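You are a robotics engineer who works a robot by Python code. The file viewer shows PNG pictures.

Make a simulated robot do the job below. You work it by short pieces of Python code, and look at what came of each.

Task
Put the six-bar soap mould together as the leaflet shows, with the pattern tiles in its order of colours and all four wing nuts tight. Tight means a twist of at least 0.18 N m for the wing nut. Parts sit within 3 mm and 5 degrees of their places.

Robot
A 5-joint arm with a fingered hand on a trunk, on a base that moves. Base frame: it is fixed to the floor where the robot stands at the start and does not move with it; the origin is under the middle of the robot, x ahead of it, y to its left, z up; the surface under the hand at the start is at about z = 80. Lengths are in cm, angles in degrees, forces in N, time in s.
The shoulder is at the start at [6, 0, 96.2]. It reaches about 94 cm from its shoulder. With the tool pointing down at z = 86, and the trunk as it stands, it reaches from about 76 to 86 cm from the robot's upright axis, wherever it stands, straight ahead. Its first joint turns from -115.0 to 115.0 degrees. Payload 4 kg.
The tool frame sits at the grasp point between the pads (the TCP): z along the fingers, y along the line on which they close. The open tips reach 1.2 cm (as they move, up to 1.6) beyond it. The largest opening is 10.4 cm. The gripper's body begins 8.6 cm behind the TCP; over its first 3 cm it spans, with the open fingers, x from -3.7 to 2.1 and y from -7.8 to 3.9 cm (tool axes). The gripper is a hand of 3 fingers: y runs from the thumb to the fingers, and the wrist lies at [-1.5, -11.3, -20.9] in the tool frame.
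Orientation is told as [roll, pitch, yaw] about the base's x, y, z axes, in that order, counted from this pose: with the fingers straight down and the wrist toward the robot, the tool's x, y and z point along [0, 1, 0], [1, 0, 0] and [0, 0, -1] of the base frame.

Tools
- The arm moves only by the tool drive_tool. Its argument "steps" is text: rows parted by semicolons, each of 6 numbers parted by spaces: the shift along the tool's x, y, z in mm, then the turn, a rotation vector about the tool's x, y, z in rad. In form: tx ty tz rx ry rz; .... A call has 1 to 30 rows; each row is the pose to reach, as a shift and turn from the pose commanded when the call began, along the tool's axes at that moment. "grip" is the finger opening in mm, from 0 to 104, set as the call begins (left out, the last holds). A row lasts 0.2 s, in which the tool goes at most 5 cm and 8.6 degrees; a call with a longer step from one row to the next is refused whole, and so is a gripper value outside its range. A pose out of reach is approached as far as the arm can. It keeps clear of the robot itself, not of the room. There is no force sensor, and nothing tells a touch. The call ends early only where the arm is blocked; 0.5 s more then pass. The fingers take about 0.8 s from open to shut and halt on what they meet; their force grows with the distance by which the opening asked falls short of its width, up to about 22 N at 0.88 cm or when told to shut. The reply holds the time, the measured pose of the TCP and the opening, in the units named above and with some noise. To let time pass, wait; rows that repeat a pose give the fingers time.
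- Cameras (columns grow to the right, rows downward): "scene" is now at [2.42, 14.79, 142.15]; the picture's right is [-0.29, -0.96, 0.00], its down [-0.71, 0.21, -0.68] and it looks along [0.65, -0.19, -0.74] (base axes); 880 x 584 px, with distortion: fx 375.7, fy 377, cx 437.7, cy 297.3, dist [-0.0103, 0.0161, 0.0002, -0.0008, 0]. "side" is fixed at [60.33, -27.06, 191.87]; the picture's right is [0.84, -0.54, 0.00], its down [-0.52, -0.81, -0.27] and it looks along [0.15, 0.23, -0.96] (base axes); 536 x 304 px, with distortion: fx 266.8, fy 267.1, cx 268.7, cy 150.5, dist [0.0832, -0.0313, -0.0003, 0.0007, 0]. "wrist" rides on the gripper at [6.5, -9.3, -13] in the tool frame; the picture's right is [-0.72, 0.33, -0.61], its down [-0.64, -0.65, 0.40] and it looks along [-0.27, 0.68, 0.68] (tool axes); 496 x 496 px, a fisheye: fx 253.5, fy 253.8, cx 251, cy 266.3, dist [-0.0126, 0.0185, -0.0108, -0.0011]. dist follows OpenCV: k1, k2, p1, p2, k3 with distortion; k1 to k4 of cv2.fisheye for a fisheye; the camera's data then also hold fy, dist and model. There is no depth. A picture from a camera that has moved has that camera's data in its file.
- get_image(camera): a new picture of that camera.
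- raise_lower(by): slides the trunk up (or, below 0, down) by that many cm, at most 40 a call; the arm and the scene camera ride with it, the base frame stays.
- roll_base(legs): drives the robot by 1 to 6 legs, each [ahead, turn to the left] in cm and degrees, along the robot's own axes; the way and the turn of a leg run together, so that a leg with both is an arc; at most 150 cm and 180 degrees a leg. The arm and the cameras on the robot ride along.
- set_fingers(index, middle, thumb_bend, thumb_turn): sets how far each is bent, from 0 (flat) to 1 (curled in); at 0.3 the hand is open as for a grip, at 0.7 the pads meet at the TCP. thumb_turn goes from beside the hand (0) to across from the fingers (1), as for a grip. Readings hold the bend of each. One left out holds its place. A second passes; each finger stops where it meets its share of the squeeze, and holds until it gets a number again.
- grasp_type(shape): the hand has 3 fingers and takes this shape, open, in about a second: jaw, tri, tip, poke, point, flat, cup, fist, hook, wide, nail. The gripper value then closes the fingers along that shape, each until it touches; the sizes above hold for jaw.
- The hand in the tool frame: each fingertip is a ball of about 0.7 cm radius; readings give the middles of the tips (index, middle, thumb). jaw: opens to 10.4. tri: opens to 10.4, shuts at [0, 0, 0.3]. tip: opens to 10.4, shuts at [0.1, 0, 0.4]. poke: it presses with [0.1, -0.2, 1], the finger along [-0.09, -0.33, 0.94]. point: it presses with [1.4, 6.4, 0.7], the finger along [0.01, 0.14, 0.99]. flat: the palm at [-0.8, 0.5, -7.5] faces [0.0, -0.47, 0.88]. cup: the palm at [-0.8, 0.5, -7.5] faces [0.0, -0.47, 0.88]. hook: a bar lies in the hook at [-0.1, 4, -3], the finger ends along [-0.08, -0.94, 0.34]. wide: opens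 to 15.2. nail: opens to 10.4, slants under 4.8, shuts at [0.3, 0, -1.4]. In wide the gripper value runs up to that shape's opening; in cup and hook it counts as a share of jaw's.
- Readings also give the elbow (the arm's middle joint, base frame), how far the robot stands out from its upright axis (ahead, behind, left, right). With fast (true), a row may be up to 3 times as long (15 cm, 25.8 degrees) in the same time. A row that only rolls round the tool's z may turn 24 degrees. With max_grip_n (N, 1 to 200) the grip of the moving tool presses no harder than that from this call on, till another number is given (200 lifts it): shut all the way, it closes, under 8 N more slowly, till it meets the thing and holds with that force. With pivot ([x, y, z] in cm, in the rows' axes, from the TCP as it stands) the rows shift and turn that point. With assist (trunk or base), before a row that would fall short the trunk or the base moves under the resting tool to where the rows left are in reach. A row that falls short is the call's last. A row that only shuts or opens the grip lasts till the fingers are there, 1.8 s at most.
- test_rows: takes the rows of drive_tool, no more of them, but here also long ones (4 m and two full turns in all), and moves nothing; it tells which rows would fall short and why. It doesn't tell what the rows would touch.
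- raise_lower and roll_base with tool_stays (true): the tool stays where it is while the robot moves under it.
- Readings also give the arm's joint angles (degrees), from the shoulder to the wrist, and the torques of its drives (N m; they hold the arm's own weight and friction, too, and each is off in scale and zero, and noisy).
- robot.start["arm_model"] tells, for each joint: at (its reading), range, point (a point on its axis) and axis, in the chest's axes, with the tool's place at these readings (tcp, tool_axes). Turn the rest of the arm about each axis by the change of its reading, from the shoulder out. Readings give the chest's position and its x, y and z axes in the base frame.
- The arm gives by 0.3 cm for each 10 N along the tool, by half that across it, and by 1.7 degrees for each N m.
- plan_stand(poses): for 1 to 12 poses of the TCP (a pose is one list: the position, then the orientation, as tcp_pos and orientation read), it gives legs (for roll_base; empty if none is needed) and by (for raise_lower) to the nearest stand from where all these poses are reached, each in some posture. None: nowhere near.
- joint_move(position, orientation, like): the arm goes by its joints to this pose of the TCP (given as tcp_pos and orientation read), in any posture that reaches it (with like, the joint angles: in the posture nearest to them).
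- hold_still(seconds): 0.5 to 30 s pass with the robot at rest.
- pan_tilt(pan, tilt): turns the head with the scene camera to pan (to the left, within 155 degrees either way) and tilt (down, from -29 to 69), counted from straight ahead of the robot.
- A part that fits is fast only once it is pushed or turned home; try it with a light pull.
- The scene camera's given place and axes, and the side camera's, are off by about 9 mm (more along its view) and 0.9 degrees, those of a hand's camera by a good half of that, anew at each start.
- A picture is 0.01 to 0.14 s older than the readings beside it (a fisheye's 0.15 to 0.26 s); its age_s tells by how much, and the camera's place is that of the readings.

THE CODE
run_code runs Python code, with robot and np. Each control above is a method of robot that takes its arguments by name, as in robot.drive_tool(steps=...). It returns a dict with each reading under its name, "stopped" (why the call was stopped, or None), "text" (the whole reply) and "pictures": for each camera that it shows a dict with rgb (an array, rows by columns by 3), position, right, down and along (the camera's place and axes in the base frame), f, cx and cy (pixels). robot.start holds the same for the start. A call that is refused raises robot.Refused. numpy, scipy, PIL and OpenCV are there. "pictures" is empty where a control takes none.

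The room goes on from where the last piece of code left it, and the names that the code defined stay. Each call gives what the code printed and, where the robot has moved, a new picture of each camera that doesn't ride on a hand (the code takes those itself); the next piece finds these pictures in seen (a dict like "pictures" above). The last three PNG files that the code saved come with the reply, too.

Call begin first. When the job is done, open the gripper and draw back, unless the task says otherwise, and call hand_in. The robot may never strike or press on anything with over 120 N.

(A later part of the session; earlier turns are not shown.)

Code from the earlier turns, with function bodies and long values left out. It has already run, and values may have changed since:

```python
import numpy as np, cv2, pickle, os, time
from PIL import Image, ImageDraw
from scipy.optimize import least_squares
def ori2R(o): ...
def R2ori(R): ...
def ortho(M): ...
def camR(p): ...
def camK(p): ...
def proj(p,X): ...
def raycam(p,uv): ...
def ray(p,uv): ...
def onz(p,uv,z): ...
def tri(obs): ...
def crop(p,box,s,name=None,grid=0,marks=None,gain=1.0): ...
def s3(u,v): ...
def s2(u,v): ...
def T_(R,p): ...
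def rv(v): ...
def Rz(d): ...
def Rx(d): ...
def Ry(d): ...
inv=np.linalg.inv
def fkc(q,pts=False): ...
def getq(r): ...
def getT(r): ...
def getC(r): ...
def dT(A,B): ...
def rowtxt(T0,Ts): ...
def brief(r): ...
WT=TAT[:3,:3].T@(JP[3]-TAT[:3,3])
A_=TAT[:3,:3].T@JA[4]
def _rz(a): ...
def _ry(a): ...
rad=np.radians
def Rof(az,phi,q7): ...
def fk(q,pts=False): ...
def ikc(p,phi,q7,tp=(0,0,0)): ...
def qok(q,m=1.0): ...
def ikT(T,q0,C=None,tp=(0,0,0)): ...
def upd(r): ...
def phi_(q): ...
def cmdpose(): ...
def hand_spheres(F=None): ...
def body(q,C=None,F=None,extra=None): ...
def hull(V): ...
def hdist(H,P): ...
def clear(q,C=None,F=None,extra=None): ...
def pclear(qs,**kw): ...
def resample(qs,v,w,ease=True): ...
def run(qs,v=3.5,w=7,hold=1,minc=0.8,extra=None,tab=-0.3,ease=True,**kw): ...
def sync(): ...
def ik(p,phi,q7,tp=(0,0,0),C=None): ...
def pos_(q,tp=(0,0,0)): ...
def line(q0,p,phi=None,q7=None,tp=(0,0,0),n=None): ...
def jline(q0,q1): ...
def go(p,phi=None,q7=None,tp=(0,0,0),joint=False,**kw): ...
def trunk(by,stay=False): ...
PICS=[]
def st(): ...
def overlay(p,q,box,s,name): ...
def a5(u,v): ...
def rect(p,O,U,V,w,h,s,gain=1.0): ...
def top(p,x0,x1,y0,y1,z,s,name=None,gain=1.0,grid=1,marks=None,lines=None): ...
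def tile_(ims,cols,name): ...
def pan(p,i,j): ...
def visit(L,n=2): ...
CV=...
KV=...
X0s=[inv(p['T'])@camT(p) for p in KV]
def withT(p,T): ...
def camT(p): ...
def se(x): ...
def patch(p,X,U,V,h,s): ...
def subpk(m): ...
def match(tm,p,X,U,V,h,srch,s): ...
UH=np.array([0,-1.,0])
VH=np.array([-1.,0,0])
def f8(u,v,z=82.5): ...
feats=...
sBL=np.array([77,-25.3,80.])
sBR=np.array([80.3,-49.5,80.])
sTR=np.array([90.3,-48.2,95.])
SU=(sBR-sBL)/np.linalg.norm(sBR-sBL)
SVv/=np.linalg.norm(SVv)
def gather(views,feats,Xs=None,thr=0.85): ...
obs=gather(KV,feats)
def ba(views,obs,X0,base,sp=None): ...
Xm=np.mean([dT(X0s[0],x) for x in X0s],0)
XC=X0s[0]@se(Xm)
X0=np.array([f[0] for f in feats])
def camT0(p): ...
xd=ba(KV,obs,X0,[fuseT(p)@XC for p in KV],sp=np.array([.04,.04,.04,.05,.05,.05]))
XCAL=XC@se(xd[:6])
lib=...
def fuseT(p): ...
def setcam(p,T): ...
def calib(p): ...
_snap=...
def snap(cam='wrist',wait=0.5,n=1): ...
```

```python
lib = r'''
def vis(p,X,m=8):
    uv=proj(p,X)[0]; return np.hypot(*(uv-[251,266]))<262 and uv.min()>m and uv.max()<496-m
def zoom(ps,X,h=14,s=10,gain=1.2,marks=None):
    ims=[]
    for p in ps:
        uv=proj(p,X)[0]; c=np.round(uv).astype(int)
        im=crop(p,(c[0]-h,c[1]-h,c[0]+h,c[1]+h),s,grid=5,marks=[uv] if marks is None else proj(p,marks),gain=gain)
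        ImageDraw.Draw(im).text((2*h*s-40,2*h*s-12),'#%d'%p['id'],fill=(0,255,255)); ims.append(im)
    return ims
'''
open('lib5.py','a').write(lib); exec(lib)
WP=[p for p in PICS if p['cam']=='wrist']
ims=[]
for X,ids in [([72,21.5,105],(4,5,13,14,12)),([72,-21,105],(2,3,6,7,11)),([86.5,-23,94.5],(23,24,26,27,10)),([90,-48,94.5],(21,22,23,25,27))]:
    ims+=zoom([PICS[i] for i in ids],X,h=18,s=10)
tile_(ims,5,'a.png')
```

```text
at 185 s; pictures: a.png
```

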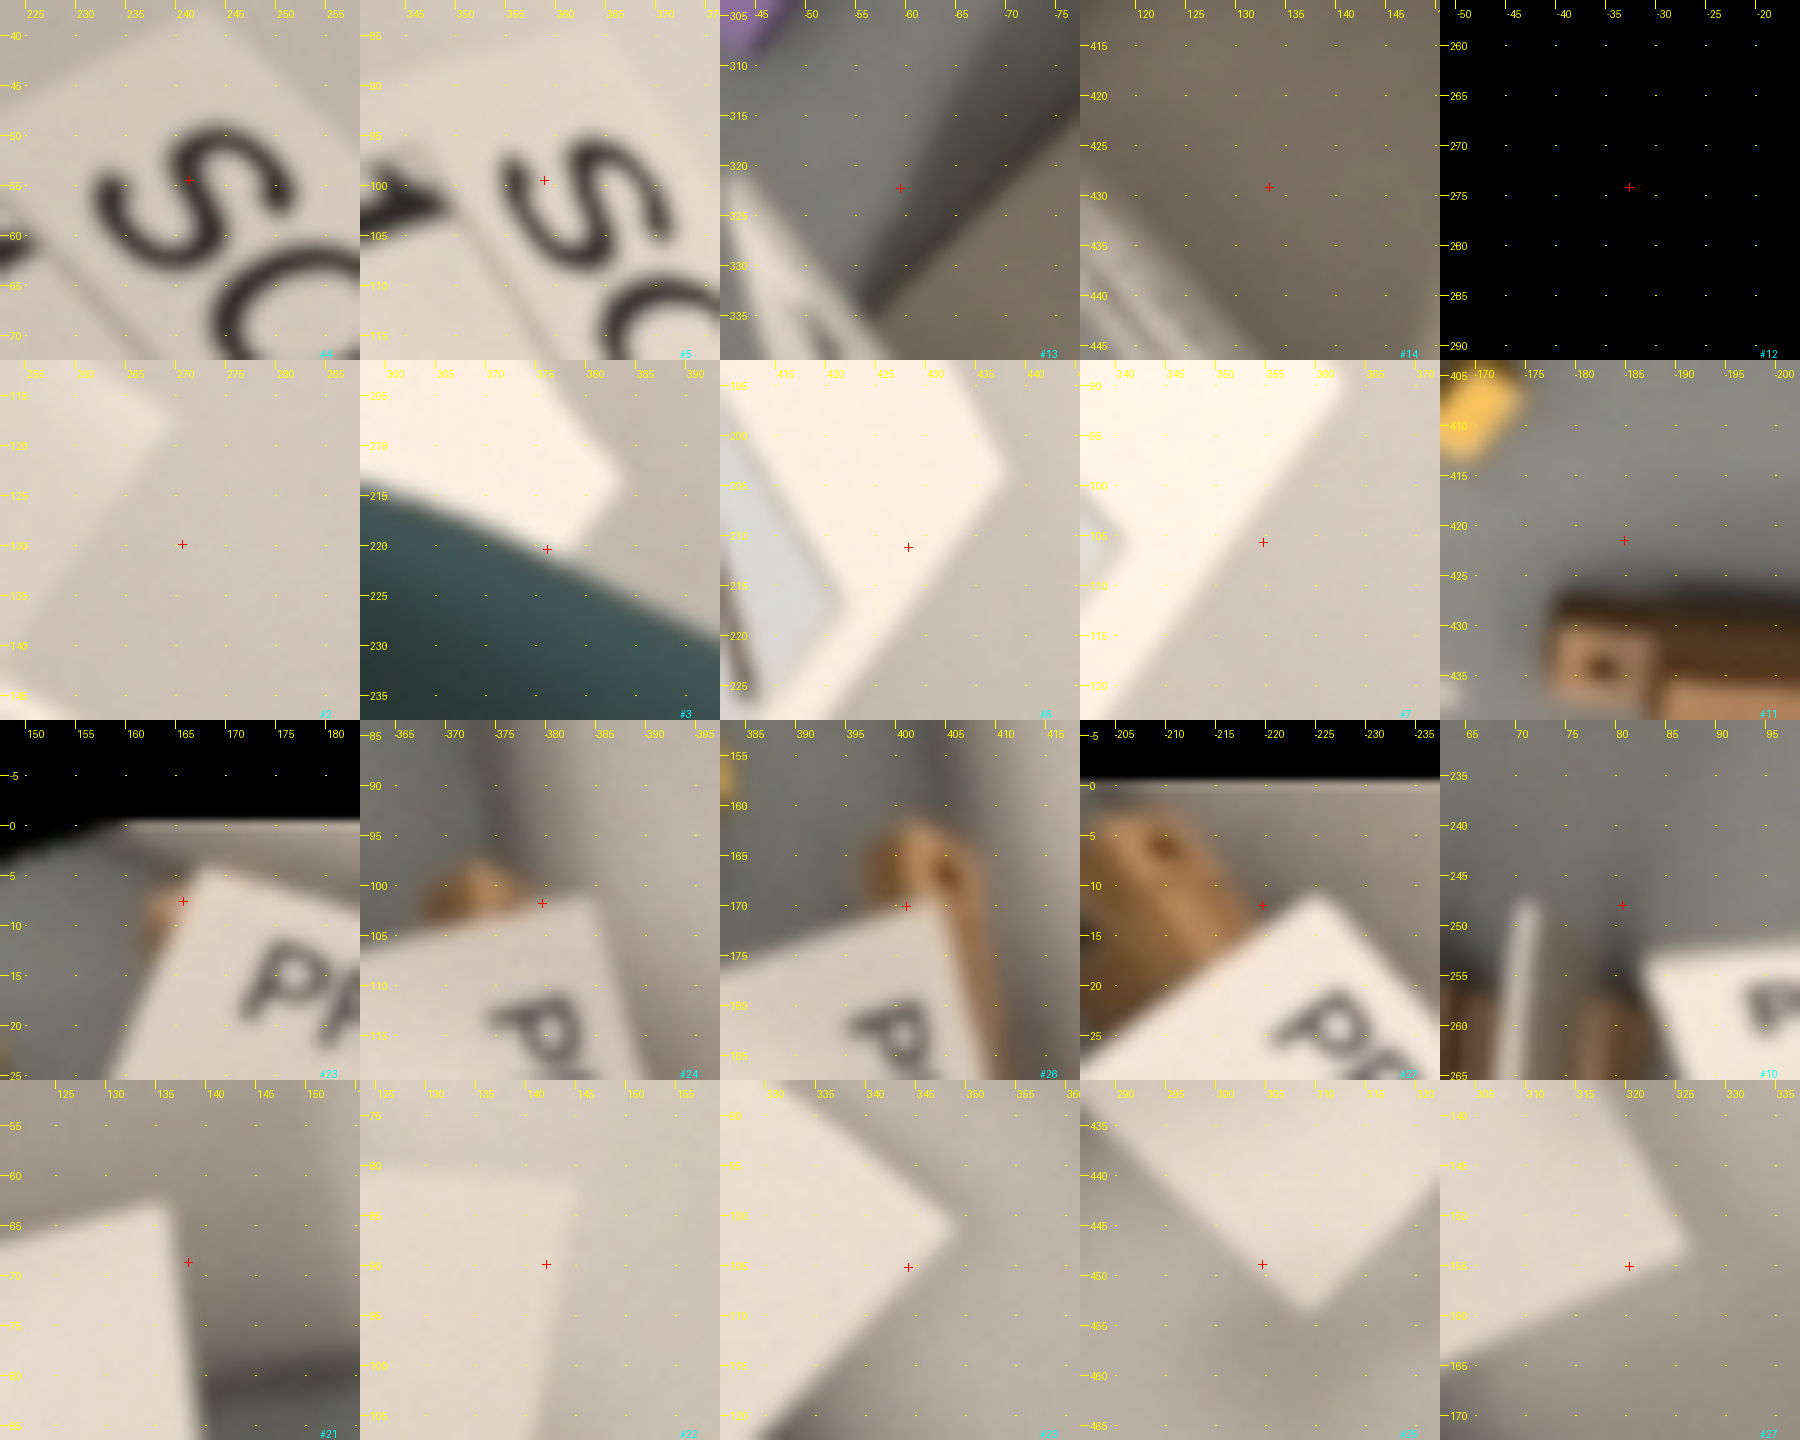

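```python
P=PICS
print('leafTL',tri([(P[4],(243,37.5)),(P[5],(362.5,83)),(P[13],(42.5,320.5)),(P[14],(111,431))]))
print('leafTL',tri([(P[4],(243,37.5)),(P[5],(362.5,83)),(P[13],(42.5,320.5))]))
print('leafTR',tri([(P[2],(270,117.3)),(P[3],(384,213.3)),(P[6],(438.3,203.3)),(P[7],(363,90))]))
print('signTL',tri([(P[23],(167.5,3.5)),(P[24],(384.7,100.8)),(P[26],(404.3,168)),(P[27],(225,10.3)),(P[10],(82.3,253.2))]))
print('signTR',tri([(P[21],(136.3,62.5)),(P[22],(144.8,81.5)),(P[23],(349.7,101.2)),(P[25],(309.5,454.5)),(P[27],(326.8,153))]))
print('leafFL',tri([(P[4],(40,216)),(P[5],(115,204))]),'leafFR',tri([(P[2],(135,354.5)),(P[3],(217,393)),(P[6],(270,382)),(P[7],(190,339.5))]))
print('foot', onz(P[15],[(145,409)],80.3), onz(P[20],[(134,101),(136,374)],80.3))
go([62,-40,116],165,0); go([60,0,120],165,0,joint=True); go([62,30,112],165,0)
LV=visit([([60,33,95],160,0),([70,36,90],160,0),([72,36,90],170,-40),([52,32,93],160,0),([76,36,88],150,0)])
tile_([p['rgb'] for p in LV],3,'a.png'); print([p['id'] for p in LV])
```

```text
leafTL (array([ 70.951,  22.762, 106.46 ]), [3.43, 0.65, 1.86, 5.58])
leafTL (array([ 71.244,  22.693, 106.506]), [1.3, 1.17, 0.4])
leafTR (array([ 70.36 , -19.391, 106.589]), [0.94, 0.39, 0.2, 0.46])
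signTL (array([ 85.703, -23.856,  96.085]), [0.74, 0.74, 0.81, 0.39, 0.93])
signTR (array([ 89.655, -47.813,  95.967]), [0.53, 0.9, 0.88, 0.61, 0.24])
leafFL (array([56.336, 23.127, 80.141]), [0.82, 0.93]) leafFR (array([ 55.442, -19.248,  80.145]), [0.78, 0.23, 0.67, 1.28])
foot [[75.412 22.466 80.3  ]] [[ 75.607  22.344  80.3  ]
 [ 74.483 -19.429  80.3  ]]
[-41.1  30.  114.3  15.8   0. ] {'left': 10.8, 'back': 35.2, 'right': 73.8, 'table': 14.4, 'leaf': 9.0, 'sign': 58.7}
[-36.9  47.2  91.8  20.9   0. ] {'left': 8.0, 'back': 25.0, 'right': 74.8, 'table': 9.4, 'leaf': 6.5, 'sign': 56.5}
[-38.2  54.8  75.5  39.7 -40. ] {'left': 5.5, 'back': 24.0, 'right': 75.4, 'table': 9.3, 'leaf': 9.9, 'sign': 59.1}
[-47.2  26.  127.    7.    0. ] {'left': 11.5, 'back': 43.4, 'right': 73.9, 'table': 12.4, 'leaf': 11.7, 'sign': 60.8}
[-33.6  52.1  88.8   9.1   0. ] {'left': 8.7, 'back': 19.7, 'right': 74.7, 'table': 7.4, 'leaf': 2.5, 'sign': 53.0}
[34, 35, 36, 37, 38]
at 207 s; pictures: scene, side, a.png
```

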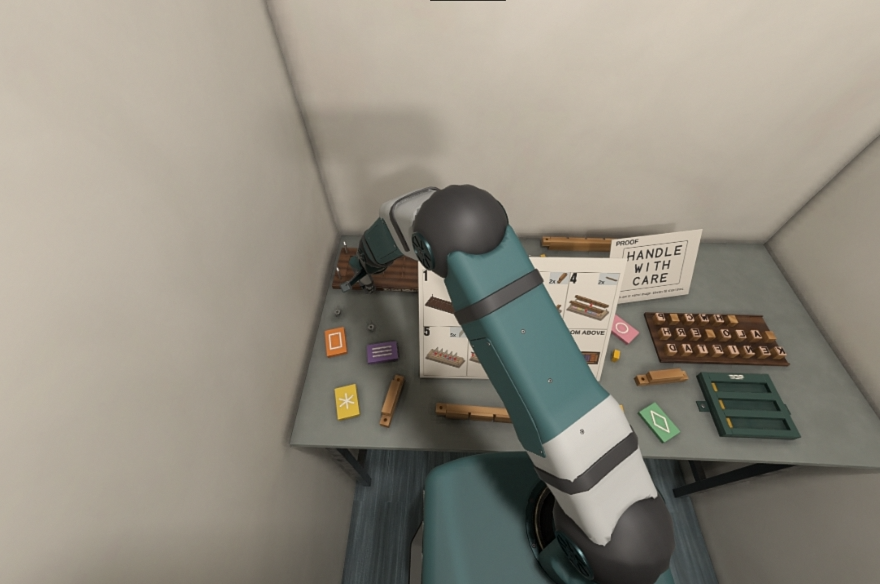

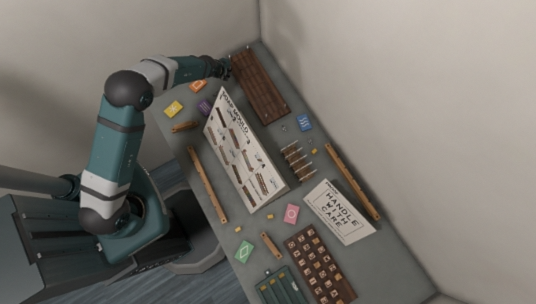

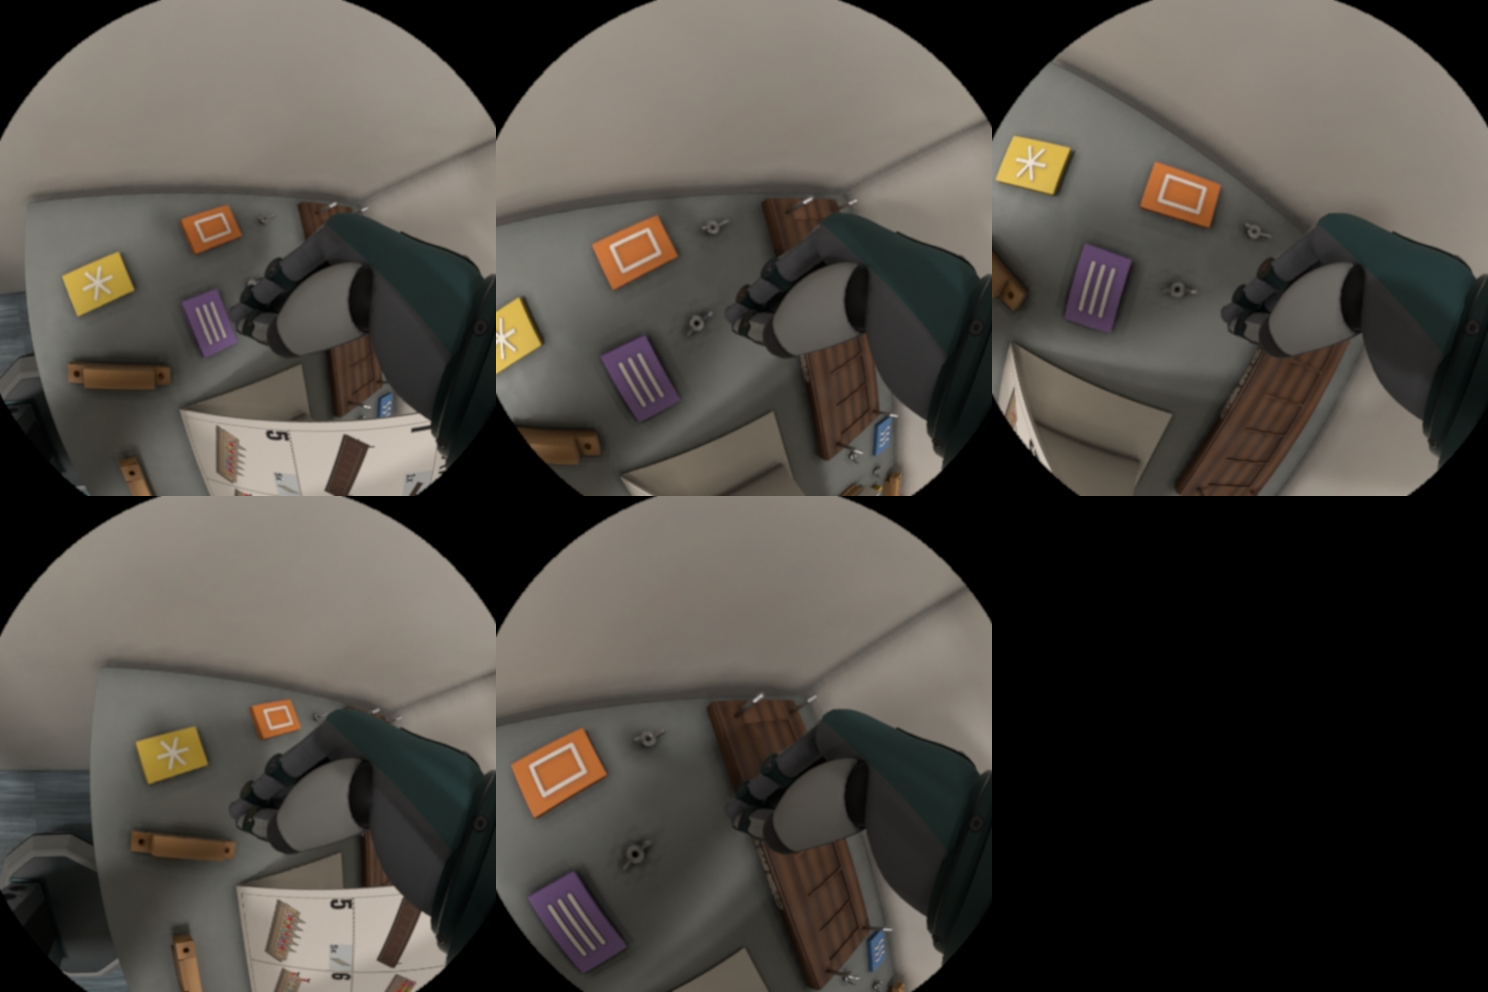

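```python
tile_([top(LV[0],42,80,20,50,81.1,28,gain=1.3,grid=2),top(LV[2],42,80,20,50,81.1,28,gain=1.3,grid=2)],2,'a.png')
ims=zoom([LV[1],LV[2],LV[4],PICS[20],PICS[16]],[69.5,34.6,80.8],h=24,s=7,gain=1.6)+zoom([LV[1],LV[2],LV[4],PICS[20],PICS[16]],[74.3,44.3,80.8],h=24,s=7,gain=1.6)+zoom([LV[1],LV[4],PICS[15],PICS[16],PICS[17]],[84.2,46,84],h=24,s=7,gain=1.6)+zoom([LV[1],LV[4],PICS[15],PICS[16],PICS[18]],[82.6,11.8,84],h=24,s=7,gain=1.6)
tile_(ims,5,'b.png')
```

```text
at 207 s; pictures: a.png, b.png
```

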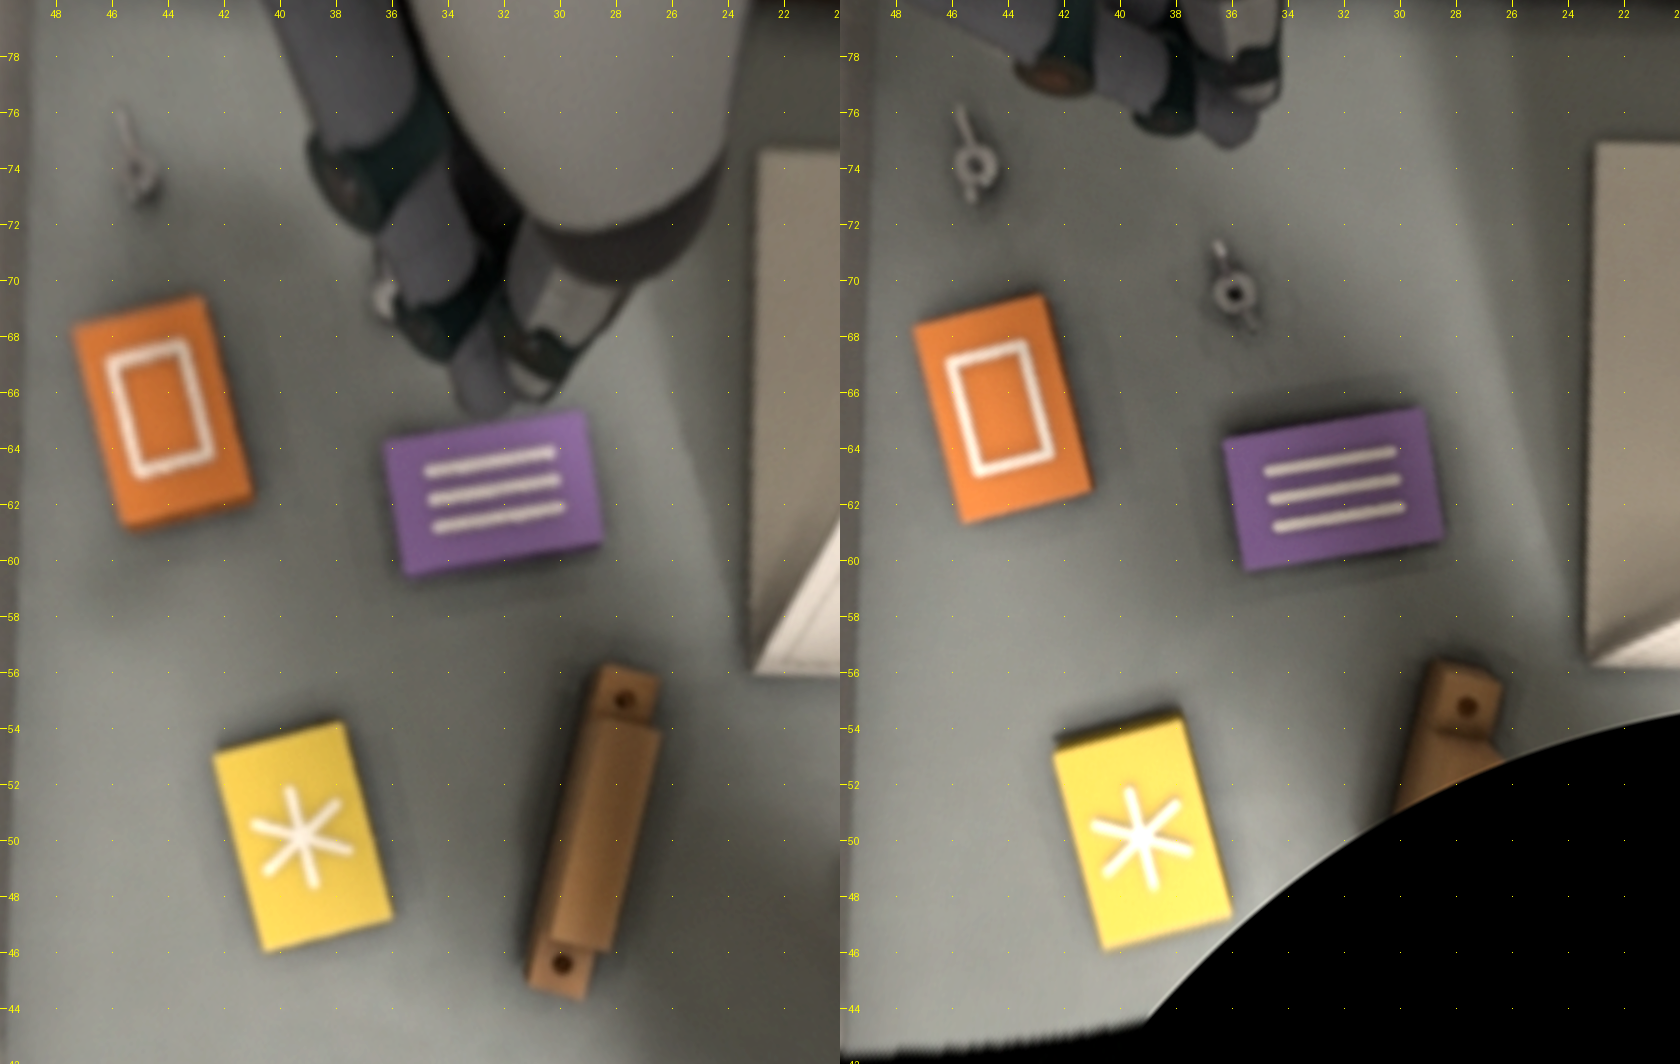

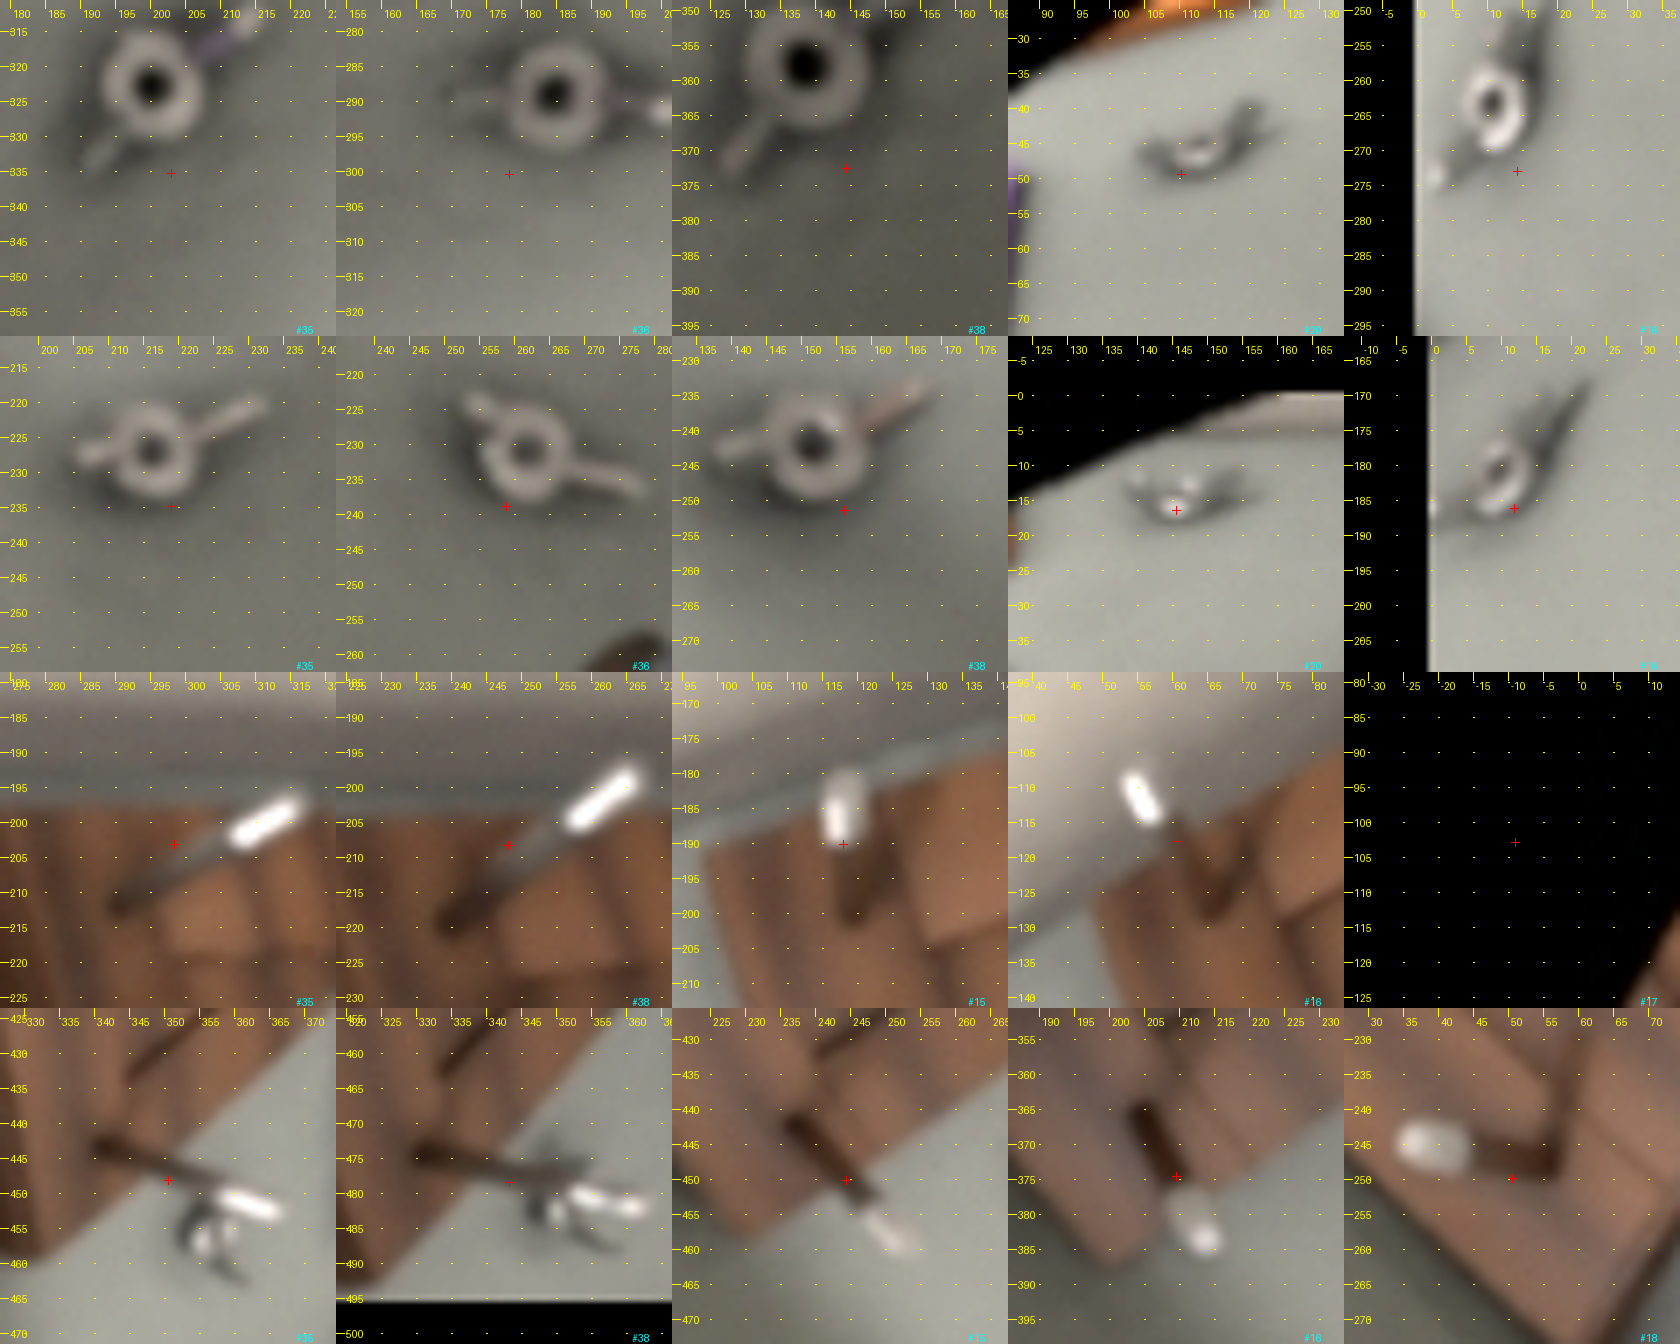

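```python
lib = r'''
from scipy.ndimage import map_coordinates, gaussian_filter1d
def P4(x,y,z,yaw,rx=0,ry=0): return T_(Rz(yaw)@Ry(ry)@Rx(rx),[x,y,z])
def xf(T,P): return np.atleast_2d(np.array(P,float))@T[:3,:3].T+T[:3,3]
def seg(a,b,n,m=0.12):
    a=np.array(a,float);b=np.array(b,float); t=np.linspace(m,1-m,n)[:,None]
    return np.hstack([a+(b-a)*t,np.tile((b-a)/np.linalg.norm(b-a),(n,1))])
def rectE(x0,x1,y0,y1,z,nx,ny):
    return [seg([x0,y0,z],[x1,y0,z],nx),seg([x0,y1,z],[x1,y1,z],nx),seg([x0,y0,z],[x0,y1,z],ny),seg([x1,y0,z],[x1,y1,z],ny)]
def circ(c,r,n=12):
    a=np.arange(n)*2*np.pi/n
    return np.c_[c[0]+r*np.cos(a),c[1]+r*np.sin(a),np.full(n,c[2]),-np.sin(a),np.cos(a),np.zeros(n)]
def xfE(T,E): return np.hstack([xf(T,E[:,:3]),E[:,3:]@T[:3,:3].T])
def occl(o,P,T,boxes,eps=0.06):
    Ti=inv(T); o=xf(Ti,o)[0]; P=xf(Ti,P); d=P-o; L=np.linalg.norm(d,axis=1); d=d/L[:,None]; out=np.zeros(len(P),bool)
    for lo,hi in boxes:
        lo=np.array(lo)+0.015; hi=np.array(hi)-0.015
        t1=(lo-o)/(d+1e-12); t2=(hi-o)/(d+1e-12); tn=np.minimum(t1,t2).max(1); tf=np.maximum(t1,t2).min(1)
        out|=(tn<tf)&(tn<L-eps)&(tf>0)
    return out
def handmask(p,P,grow=0.0):
    if p['cam']!='wrist': return np.zeros(len(P),bool)
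    F=p['F']; T=camT(p)@inv(XCAL); S=[(np.array([-0.8,-2.5,-9.5]),3.3),(np.array([-0.6,0.8,-8]),2.6),(WT+A_*10,4.2)]
    kn=[np.array([0.9,2.8,-5.5]),np.array([-1.3,2.8,-5.5]),np.array([0.8,-3.6,-8.])]
    for i in range(3):
        mid=(kn[i]+F[i])/2+np.array([0,0.9 if i<2 else -0.7,0.3 if i<2 else 0])
        for t in np.linspace(0,1,6):
            S.append((kn[i]*(1-t)+mid*t,(1.1 if i<2 else 1.6-0.4*t))); S.append((mid*(1-t)+F[i]*t,1.05-0.25*t))
    C=xf(T,[s[0] for s in S]); r=np.array([s[1] for s in S])+grow
    o=p['position']; d=P-o; L=np.linalg.norm(d,axis=1); d=d/L[:,None]
    t=d@(C-o).T; dist2=((C-o)**2).sum(1)[None]-t**2
    return ((dist2<r**2)&(t<L[:,None]+r)).any(1)
def findedges(p,E,R,ok,minG=2.0,chan=None):
    uv=proj(p,E[:,:3]); t=proj(p,E[:,:3]+0.05*E[:,3:])-uv; tl=np.linalg.norm(t,axis=1); t/=tl[:,None]+1e-9; n=np.c_[-t[:,1],t[:,0]]
    H,W=p['rgb'].shape[:2]
    ok=ok&(uv[:,0]>R+3)&(uv[:,1]>R+3)&(uv[:,0]<W-R-4)&(uv[:,1]<H-R-4)
    if p['cam']=='wrist': ok&=np.hypot(*(uv-[251,266]).T)<268-R
    s=np.arange(-R-2,R+2.01,0.25); im=p['rgb'].astype(np.float32) if chan is None else chan(p['rgb'].astype(np.float32))
    if im.ndim==2: im=im[...,None]
    prof=0
    for k in (-1,0,1):
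        XY=uv[:,None,:]+s[None,:,None]*n[:,None,:]+k*t[:,None,:]
        pr=cv2.remap(im,XY[...,0].astype(np.float32),XY[...,1].astype(np.float32),cv2.INTER_CUBIC)
        prof=prof+pr.reshape(len(uv),len(s),-1)/3
    g=np.linalg.norm(gaussian_filter1d(prof,2.0,axis=1,order=1),axis=2)*4
    pk=(g[:,1:-1]>=g[:,:-2])&(g[:,1:-1]>g[:,2:])&(np.abs(s[1:-1])<=R)
    sc=np.where(pk,g[:,1:-1]*np.exp(-0.5*(s[1:-1]/(0.8*R))**2),0); j=sc.argmax(1)+1; i=np.arange(len(uv))
    G=g[i,j]; ok&=(sc.max(1)>0)&(G>minG)
    off=s[j]+0.25*0.5*(g[i,j-1]-g[i,j+1])/(g[i,j-1]-2*G+g[i,j+1]-1e-9)
    return ok,uv+off[:,None]*n,n,np.clip(G/15,0.15,1)
def efit(views,model,x0,sig,Rs=(6,4,2.5,2),others=(),dv=None,verbose=True,hand=True,chan=None,minG=2.0):
    """model(x,p)->(T,boxes,E).  sig: prior sigmas (0 = fixed). dv: per-view camera shift sigma"""
    x0=np.array(x0,float); sig=np.array(sig,float); fr=sig>0; nf=fr.sum(); nv=len(views)
    z=np.zeros(nf+(6*nv if dv is not None else 0))
    def unp(z):
        x=x0.copy(); x[fr]+=z[:nf]; return x
    def cam(z,i): return views[i] if dv is None else withT(views[i],camT(views[i])@se(z[nf+6*i:nf+6*i+6]))
    for R in Rs:
        x=unp(z); M=[]
        for i,p0 in enumerate(views):
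            p=cam(z,i); T,B,E=model(x,p0); E=xfE(T,E); ok=~occl(p['position'],E[:,:3],T,B)
            for To,Bo in others: ok&=~occl(p['position'],E[:,:3],To,Bo)
            if hand: ok&=~handmask(p0,E[:,:3],0.1)
            M.append(findedges(p,E,R,ok,minG,chan))
        def f(z):
            x=unp(z); out=[]
            for i,(p0,(ok,uv,n,w)) in enumerate(zip(views,M)):
                if not ok.any(): continue
                T,B,E=model(x,p0); e=((proj(cam(z,i),xf(T,E[ok,:3]))-uv[ok])*n[ok]).sum(1)
                c=max(0.35,R/6); out.append(np.sign(e)*c*np.sqrt(np.log1p((e/c)**2))*w[ok]/0.4)
            out.append(z[:nf]/sig[fr])
            if dv is not None: out.append((z[nf:].reshape(-1,6)/dv).ravel())
            return np.concatenate(out)
        s=least_squares(f,z,method='lm' ,max_nfev=40*len(z)) ; z=s.x
    x=unp(z); es=[]
    for i,(p0,(ok,uv,n,w)) in enumerate(zip(views,M)):
        T,B,E=model(x,p0); es.append(((proj(cam(z,i),xf(T,E[ok,:3]))-uv[ok])*n[ok]).sum(1) if ok.any() else np.zeros(0))
    sd_=np.zeros(len(x0)); sd_[fr]=np.sqrt(np.diag(inv(s.jac.T@s.jac)))[:nf]
    global FIT; FIT=dict(x=x,sd=sd_,views=[cam(z,i) for i in range(nv)],M=M,model=model,v0=views,es=es)
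    if verbose: print('fit',x.round(3),'sd',sd_[fr].round(2),'n',[len(e) for e in es],'med %.2f'%np.median(np.abs(np.concatenate(es))))
    return x
def showfit(size=440,gain=1.3,pad=8):
    ims=[]
    for p,p0,(ok,uv,n,w) in zip(FIT['views'],FIT['v0'],FIT['M']):
        T,B,E=FIT['model'](FIT['x'],p0); E=xfE(T,E); v=~occl(p['position'],E[:,:3],T,B); q=proj(p,E[:,:3])
        lo=np.clip(q.min(0)-pad,0,None); hi=np.minimum(q.max(0)+pad,p['rgb'].shape[1::-1]); lo=lo.astype(int); hi=hi.astype(int)
        if (hi-lo).min()<4: continue
        s=size/(hi-lo).max(); im=crop(p,(*lo,*hi),s,gain=gain); d=ImageDraw.Draw(im)
        for k in np.where(v)[0]:
            X,Y=(q[k]-lo+.5)*s; d.ellipse([X-1,Y-1,X+1,Y+1],fill=(0,255,255) if ok[k] else (255,0,0))
        ims.append(im)
    return ims
def m_tile(x,p=None):
    L,W,H=x[6:9]
    return P4(*x[:6]),[((-L/2,-W/2,0),(L/2,W/2,H))],np.vstack(rectE(-L/2,L/2,-W/2,W/2,H,10,7)+rectE(-L/2,L/2,-W/2,W/2,0,10,7))
def m_end(x,p=None):
    L,W,H,Lb,Ht,S,r=x[6:13]
    B=[((-L/2,-W/2,0),(L/2,W/2,Ht)),((-Lb/2,-W/2,0),(Lb/2,W/2,H))]
    E=rectE(-Lb/2,Lb/2,-W/2,W/2,H,10,4)+rectE(-L/2,L/2,-W/2,W/2,0,12,4)
    for s in (-1,1):
        E+=[seg([s*L/2,-W/2,Ht],[s*L/2,W/2,Ht],4),circ([s*S/2,0,Ht],r,10)]
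        for t in (-1,1): E+=[seg([s*L/2,t*W/2,Ht],[s*Lb/2,t*W/2,Ht],3),seg([s*L/2,t*W/2,0],[s*L/2,t*W/2,Ht],2,.3),seg([s*Lb/2,t*W/2,Ht],[s*Lb/2,t*W/2,H],2,.3)]
    return P4(*x[:6]),B,np.vstack(E)
def m_long(x,p=None):
    # long axis = y, slots on the -x face
    L,W,H,Lb,Ht,S,r=x[6:13]
    B=[((-W/2,-L/2,Ht),(W/2,L/2,H)),((-W/2,-Lb/2,0),(W/2,Lb/2,H))]
    E=rectE(-W/2,W/2,-L/2,L/2,H,4,36)+rectE(-W/2,W/2,-Lb/2,Lb/2,0,3,30)
    for s in (-1,1):
        E+=[seg([-W/2,s*L/2,Ht],[W/2,s*L/2,Ht],4),circ([0,s*S/2,H],r,12)]
        for t in (-1,1): E+=[seg([t*W/2,s*L/2,Ht],[t*W/2,s*Lb/2,Ht],3),seg([t*W/2,s*L/2,Ht],[t*W/2,s*L/2,H],2,.3),seg([t*W/2,s*Lb/2,0],[t*W/2,s*Lb/2,Ht],2,.3)]
    return P4(*x[:6]),B,np.vstack(E)
DV=np.array([.03,.03,.03,.04,.04,.04])
'''
open('lib6.py','w').write(lib); exec(lib)
ims=[]
t0=time.time()
xo=efit([LV[i] for i in (0,1,2,3,4)],m_tile,[65.4,44.25,80,14,0,0,7.2,4.8,1.1],[1,1,.3,5,0,0,.3,.3,.3],dv=DV); ims+=showfit(360)
xp=efit([LV[i] for i in (0,1,2,4)]+[PICS[5]],m_tile,[62.5,32.4,80,-81,0,0,7.2,4.8,1.1],[1,1,.3,5,0,0,.3,.3,.3],dv=DV); ims+=showfit(360)
xe=efit([LV[i] for i in (0,1,3)]+[PICS[5],PICS[14]],m_end,[50.2,28.9,80,-12,0,0,11.7,2,2.6,7.6,1.3,9.7,0.37],[1,1,.3,5,0,0,.3,.3,.5,.3,.3,.3,.1],dv=DV); ims+=showfit(360)
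xe2=efit([KV[i] for i in (0,1,2,3,4,5,6,7)],m_end,[55.7,-33.4,80,-84.5,0,0,11.7,2,2.6,7.6,1.3,9.7,0.37],[1,1,.3,5,0,0,.3,.3,.5,.3,.3,.3,.1],dv=DV); ims+=showfit(360)[:5]
print(time.time()-t0)
tile_(ims,5,'a.png')
```

```text
fit [65.382 44.236 80.963 14.321  0.     0.     7.323  4.798  0.005] sd [0.02 0.02 0.06 0.09 0.02 0.01 0.02] n [68, 68, 68, 68, 68] med 0.05
fit [ 62.503  32.357  81.084 -80.795   0.      0.      7.246   4.804   0.005] sd [0.02 0.02 0.04 0.1  0.01 0.01 0.02] n [62, 68, 68, 68, 68] med 0.09
fit [ 50.358  28.943  80.183 -13.417   0.      0.     11.521   2.013   3.439   7.372   1.669   9.474   0.312] sd [0.02 0.02 0.04 0.08 0.03 0.01 0.03 0.02 0.03 0.02 0.01] n [84, 42, 93, 81, 78] med 0.17
fit [ 55.925 -33.33   80.284 -84.038   0.      0.     11.594   2.02    3.106   7.446   1.281   9.555   0.299] sd [0.03 0.03 0.12 0.06 0.04 0.01 0.06 0.03 0.06 0.03 0.01] n [87, 60, 90, 91, 90, 89, 95, 86] med 0.16
95.77777671813965
at 207 s; pictures: a.png
```

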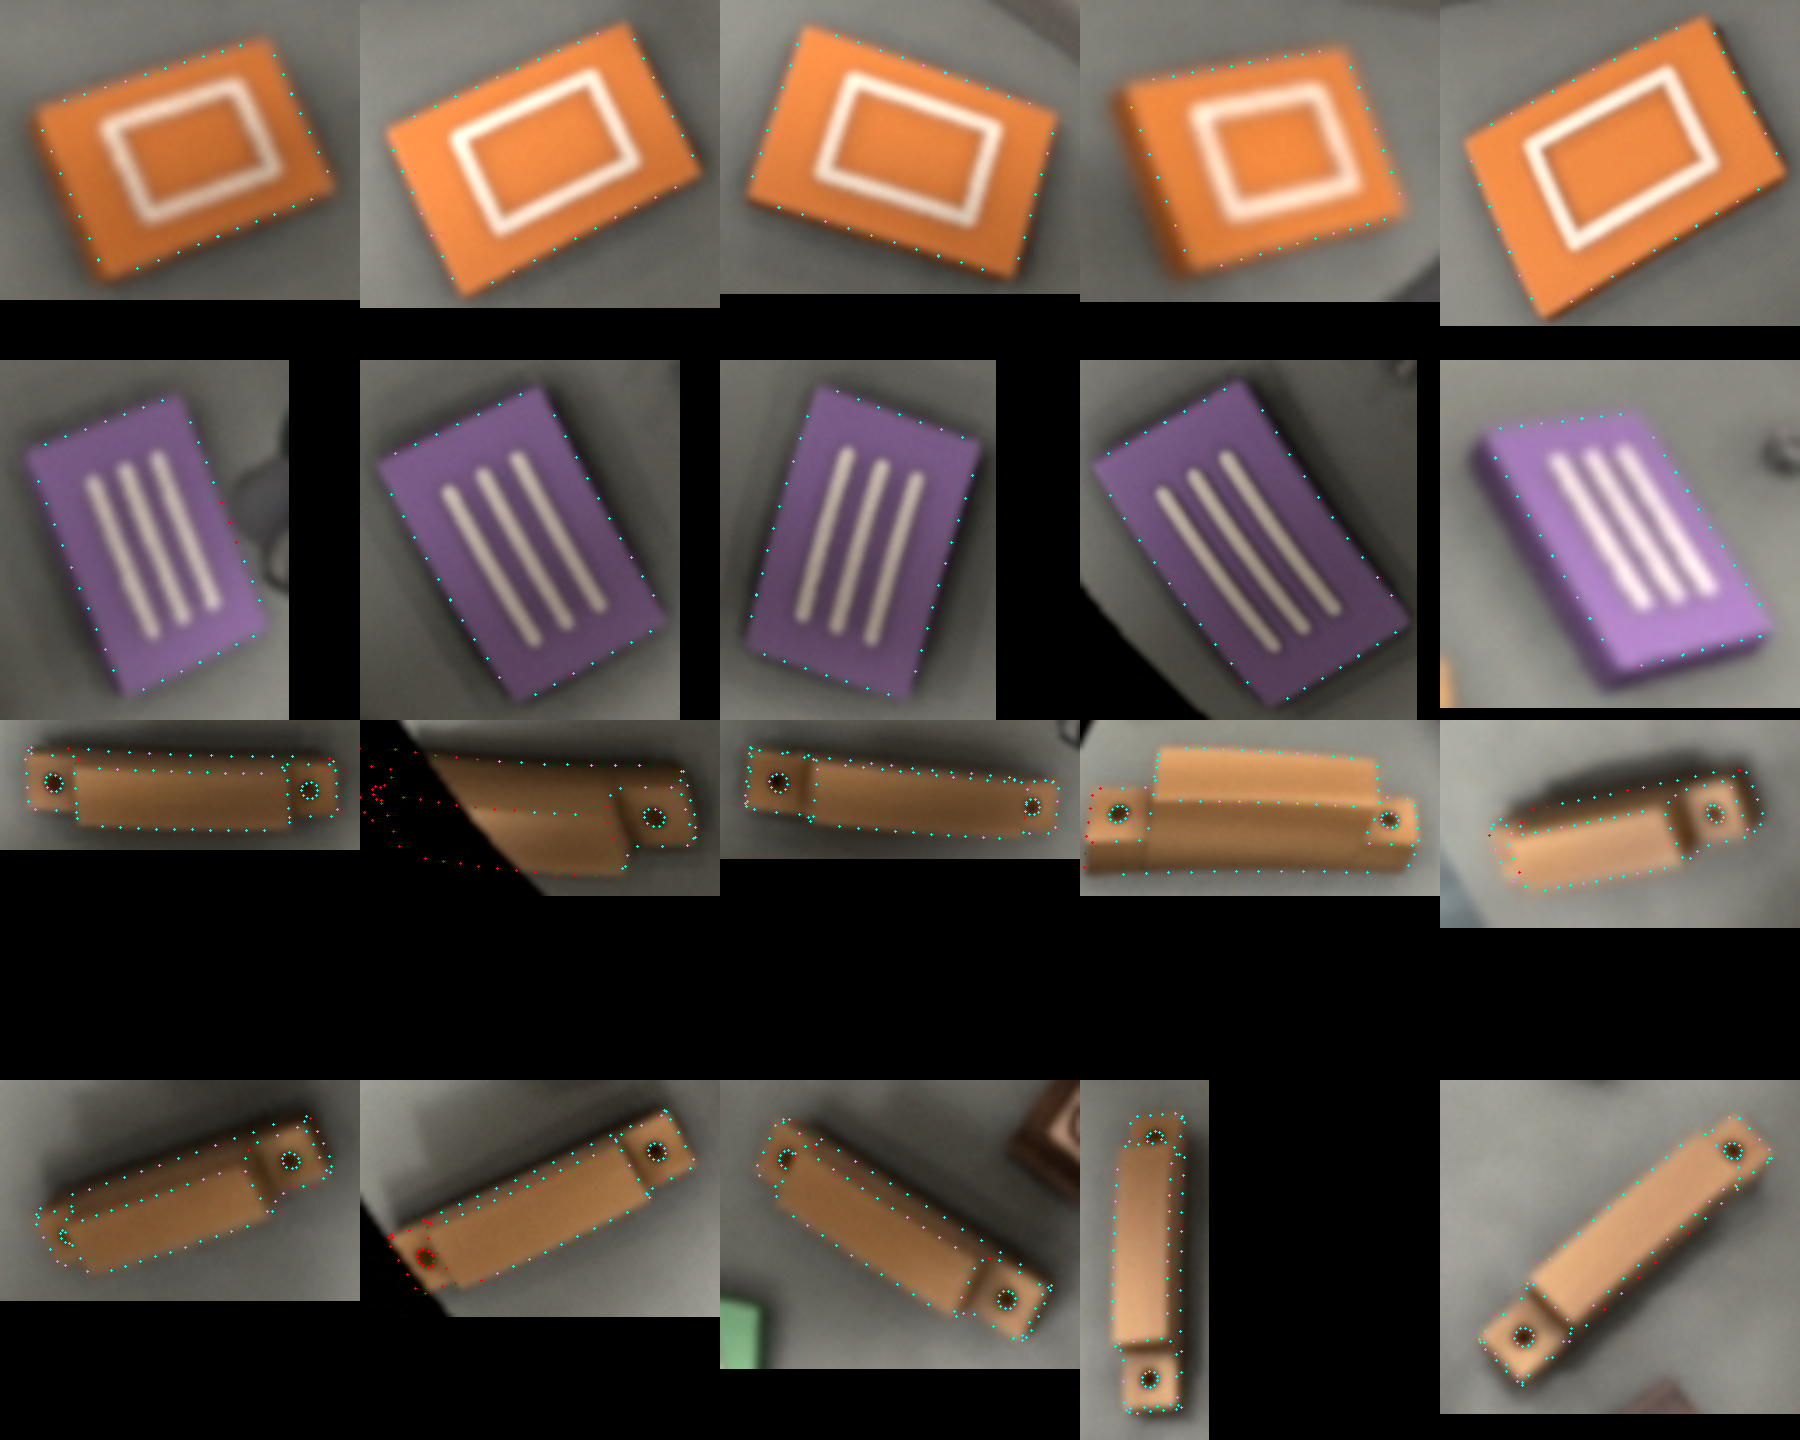

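```python
lib = r'''
def efit(views,model,x0,sig,Rs=(6,4,2.5,2,2),others=(),dv=None,verbose=True,hand=True,chan=None,minG=2.0,frames=None):
    """model(x)->(T,boxes,E).  sig: prior sigmas (0 = fixed). dv: per-view camera sigma. frames: per-view parent frame"""
    x0=np.array(x0,float); sig=np.array(sig,float); fr=np.where(sig>0)[0]; nf=len(fr); nv=len(views)
    N=nf+(6*nv if dv is not None else 0); z=np.zeros(N); pri=np.r_[1/sig[fr],np.tile(1/dv,nv) if dv is not None else []]
    frames=frames or [np.eye(4)]*nv
    def unp(z):
        x=x0.copy(); x[fr]+=z[:nf]; return x
    def cam(z,i): return views[i] if dv is None else withT(views[i],camT(views[i])@se(z[nf+6*i:nf+6*i+6]))
    for R in Rs:
        T,B,E0=model(unp(z)); M=[]
        for i,p0 in enumerate(views):
            p=cam(z,i); Ti=frames[i]@T; E=xfE(Ti,E0); ok=~occl(p['position'],E[:,:3],Ti,B)
            for To,Bo in others: ok&=~occl(p['position'],E[:,:3],To,Bo)
            if hand: ok&=~handmask(p0,E[:,:3],0.1)
            M.append(findedges(p,E,R,ok,minG,chan))
        c=max(0.35,R/5)
        for it in range(5):
            x=unp(z); T,B,E0=model(x); P0=xf(T,E0[:,:3]); dP=[]
            for k in fr:
                y=x.copy(); y[k]+=1e-3; T2,_,E2=model(y); dP.append((xf(T2,E2[:,:3])-P0)/1e-3)
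            dP=np.array(dP).reshape(nf,len(P0),3); A=np.diag(pri**2); b=-pri**2*z; es=[]
            for i,(ok,uv,n,w) in enumerate(M):
                if not ok.any(): es.append(np.zeros(0)); continue
                p=cam(z,i); P=xf(frames[i],P0[ok]); u0=proj(p,P); e=((u0-uv[ok])*n[ok]).sum(1); es.append(e)
                g=np.stack([((proj(p,P+d*1e-3)-u0)*n[ok]).sum(1)/1e-3 for d in np.eye(3)],1)
                J=np.zeros((len(e),N)); J[:,:nf]=np.einsum('pj,kpj->pk',g@frames[i][:3,:3],dP[:,ok])
                if dv is not None:
                    Rc=camR(p); gc=g@Rc; Pc=(P-p['position'])@Rc
                    J[:,nf+6*i:nf+6*i+3]=-gc; J[:,nf+6*i+3:nf+6*i+6]=-np.cross(Pc,gc)*np.pi/180
                W=(w[ok]/0.4)**2/(1+(e/c)**2); A+=J.T@(J*W[:,None]); b-=J.T@(W*e)
            z=z+np.linalg.solve(A,b)
    x=unp(z); sd_=np.zeros(len(x0)); sd_[fr]=np.sqrt(np.diag(inv(A)))[:nf]
    global FIT; FIT=dict(x=x,sd=sd_,views=[cam(z,i) for i in range(nv)],M=M,model=model,v0=views,es=es,frames=frames,dz=z[nf:].reshape(-1,6))
    if verbose: print('fit',x.round(3),'sd',sd_[fr].round(2),'n',[len(e) for e in es],'med %.2f'%np.median(np.abs(np.concatenate(es))))
    return x
def showfit(size=440,gain=1.3,pad=8):
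    ims=[]
    for p,fr,(ok,uv,n,w) in zip(FIT['views'],FIT['frames'],FIT['M']):
        T,B,E=FIT['model'](FIT['x']); T=fr@T; E=xfE(T,E); v=~occl(p['position'],E[:,:3],T,B); q=proj(p,E[:,:3])
        lo=np.clip(q.min(0)-pad,0,None); hi=np.minimum(q.max(0)+pad,p['rgb'].shape[1::-1]); lo=lo.astype(int); hi=hi.astype(int)
        if (hi-lo).min()<4: continue
        s=size/(hi-lo).max(); im=crop(p,(*lo,*hi),s,gain=gain); d=ImageDraw.Draw(im)
        for k in np.where(v)[0]:
            X,Y=(q[k]-lo+.5)*s; d.ellipse([X-1,Y-1,X+1,Y+1],fill=(0,255,255) if ok[k] else (255,0,0))
        ims.append(im)
    return ims
def m_base(x):
    W,L,H,PL,PW,pitch=x[6:12]
    E=rectE(-W/2,W/2,-L/2,L/2,H,14,38)
    y=2.5*pitch+PW/2
    E+=[seg([-PL/2,y,H],[PL/2,y,H],8),seg([-PL/2,-y,H],[PL/2,-y,H],8)]
    return P4(*x[:6]),[((-W/2,-L/2,0),(W/2,L/2,H))],np.vstack(E)
def m_div(x):
    L,W,H=x[6:9]
    E=rectE(-L/2,L/2,-W/2,W/2,H,12,1)
    for s in (-1,1):
        for t in (-1,1): E.append(seg([s*L/2,t*W/2,H*.4],[s*L/2,t*W/2,H],4))
    return P4(*x[:6]),[((-L/2,-W/2,0),(L/2,W/2,H))],np.vstack(E)
'''
open('lib6.py','a').write(lib); exec(lib)
t0=time.time(); ims=[]
BV=[PICS[i] for i in (12,13,14,15,16,17,18,20,35,36,38)]
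xb=efit(BV,m_base,[88.2,28.75,80,-2.7,0,0,14,38.3,1.5,7.6,5.05,5.35],[1,1,0,2,0,0,.3,.3,.3,0,.3,0],dv=DV,Rs=(3,2,2,1.5)); ims+=showfit(600,1.7)[3:9]
tile_(ims,3,'a.png'); ims=[]
xl=efit([PICS[i] for i in (3,4,5,6,7)],m_long,[47.3,1.9,80,-4.8,0,0,36.2,2,3.6,32.2,1.8,34.2,0.31],[1,1,0,3,0,0,.5,.2,.3,.5,.3,.5,.1],dv=DV,Rs=(8,6,4,2.5,2,2)); ims+=showfit(600)[1:4]
xl2=efit([PICS[i] for i in (10,11,19,20)],m_long,[97.3,-29.3,80,179,0,0,36.2,2,3.6,32.2,1.8,34.2,0.31],[1,1,0,3,0,0,0,0,0,0,0,0,0],dv=DV,Rs=(8,6,4,2.5,2,2)); ims+=showfit(600)[:3]
tile_(ims,3,'b.png'); ims=[]
xd=efit([PICS[i] for i in (17,18,19,20,24,26)],m_div,[83.4,-4.2,80.5,-1,0,0,8.3,0.35,5],[1,1,0,3,0,0,.5,.1,1],dv=DV,Rs=(6,4,2.5,2,2)); ims+=showfit(400,pad=25)
tile_(ims,3,'c.png')
print(time.time()-t0)
```

```text
fit [88.377 28.607 80.    -2.684  0.     0.    14.387 38.2    1.549  7.6    5.457  5.35 ] sd [0.02 0.02 0.03 0.01 0.03 0.03 0.03] n [103, 118, 101, 93, 102, 76, 43, 87, 54, 56, 67] med 0.20
fit [46.634  1.982 80.    -4.646  0.     0.    35.631  2.035  3.418 32.116  1.945 33.724  0.377] sd [0.02 0.02 0.03 0.07 0.01 0.05 0.19 0.13 0.06 0.01] n [80, 99, 96, 97, 48] med 0.17
fit [ 97.175 -29.868  80.    178.012   0.      0.     36.2     2.      3.6    32.2     1.8    34.2     0.31 ] sd [0.02 0.03 0.05] n [139, 80, 54, 111] med 0.30
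fit [83.568 -4.486 80.5   -1.756  0.     0.     8.452  0.002  5.13 ] sd [0.02 0.02 0.14 0.03 0.01 0.04] n [31, 37, 37, 38, 41, 42] med 0.13
3.858841896057129
at 207 s; pictures: a.png, b.png, c.png
```

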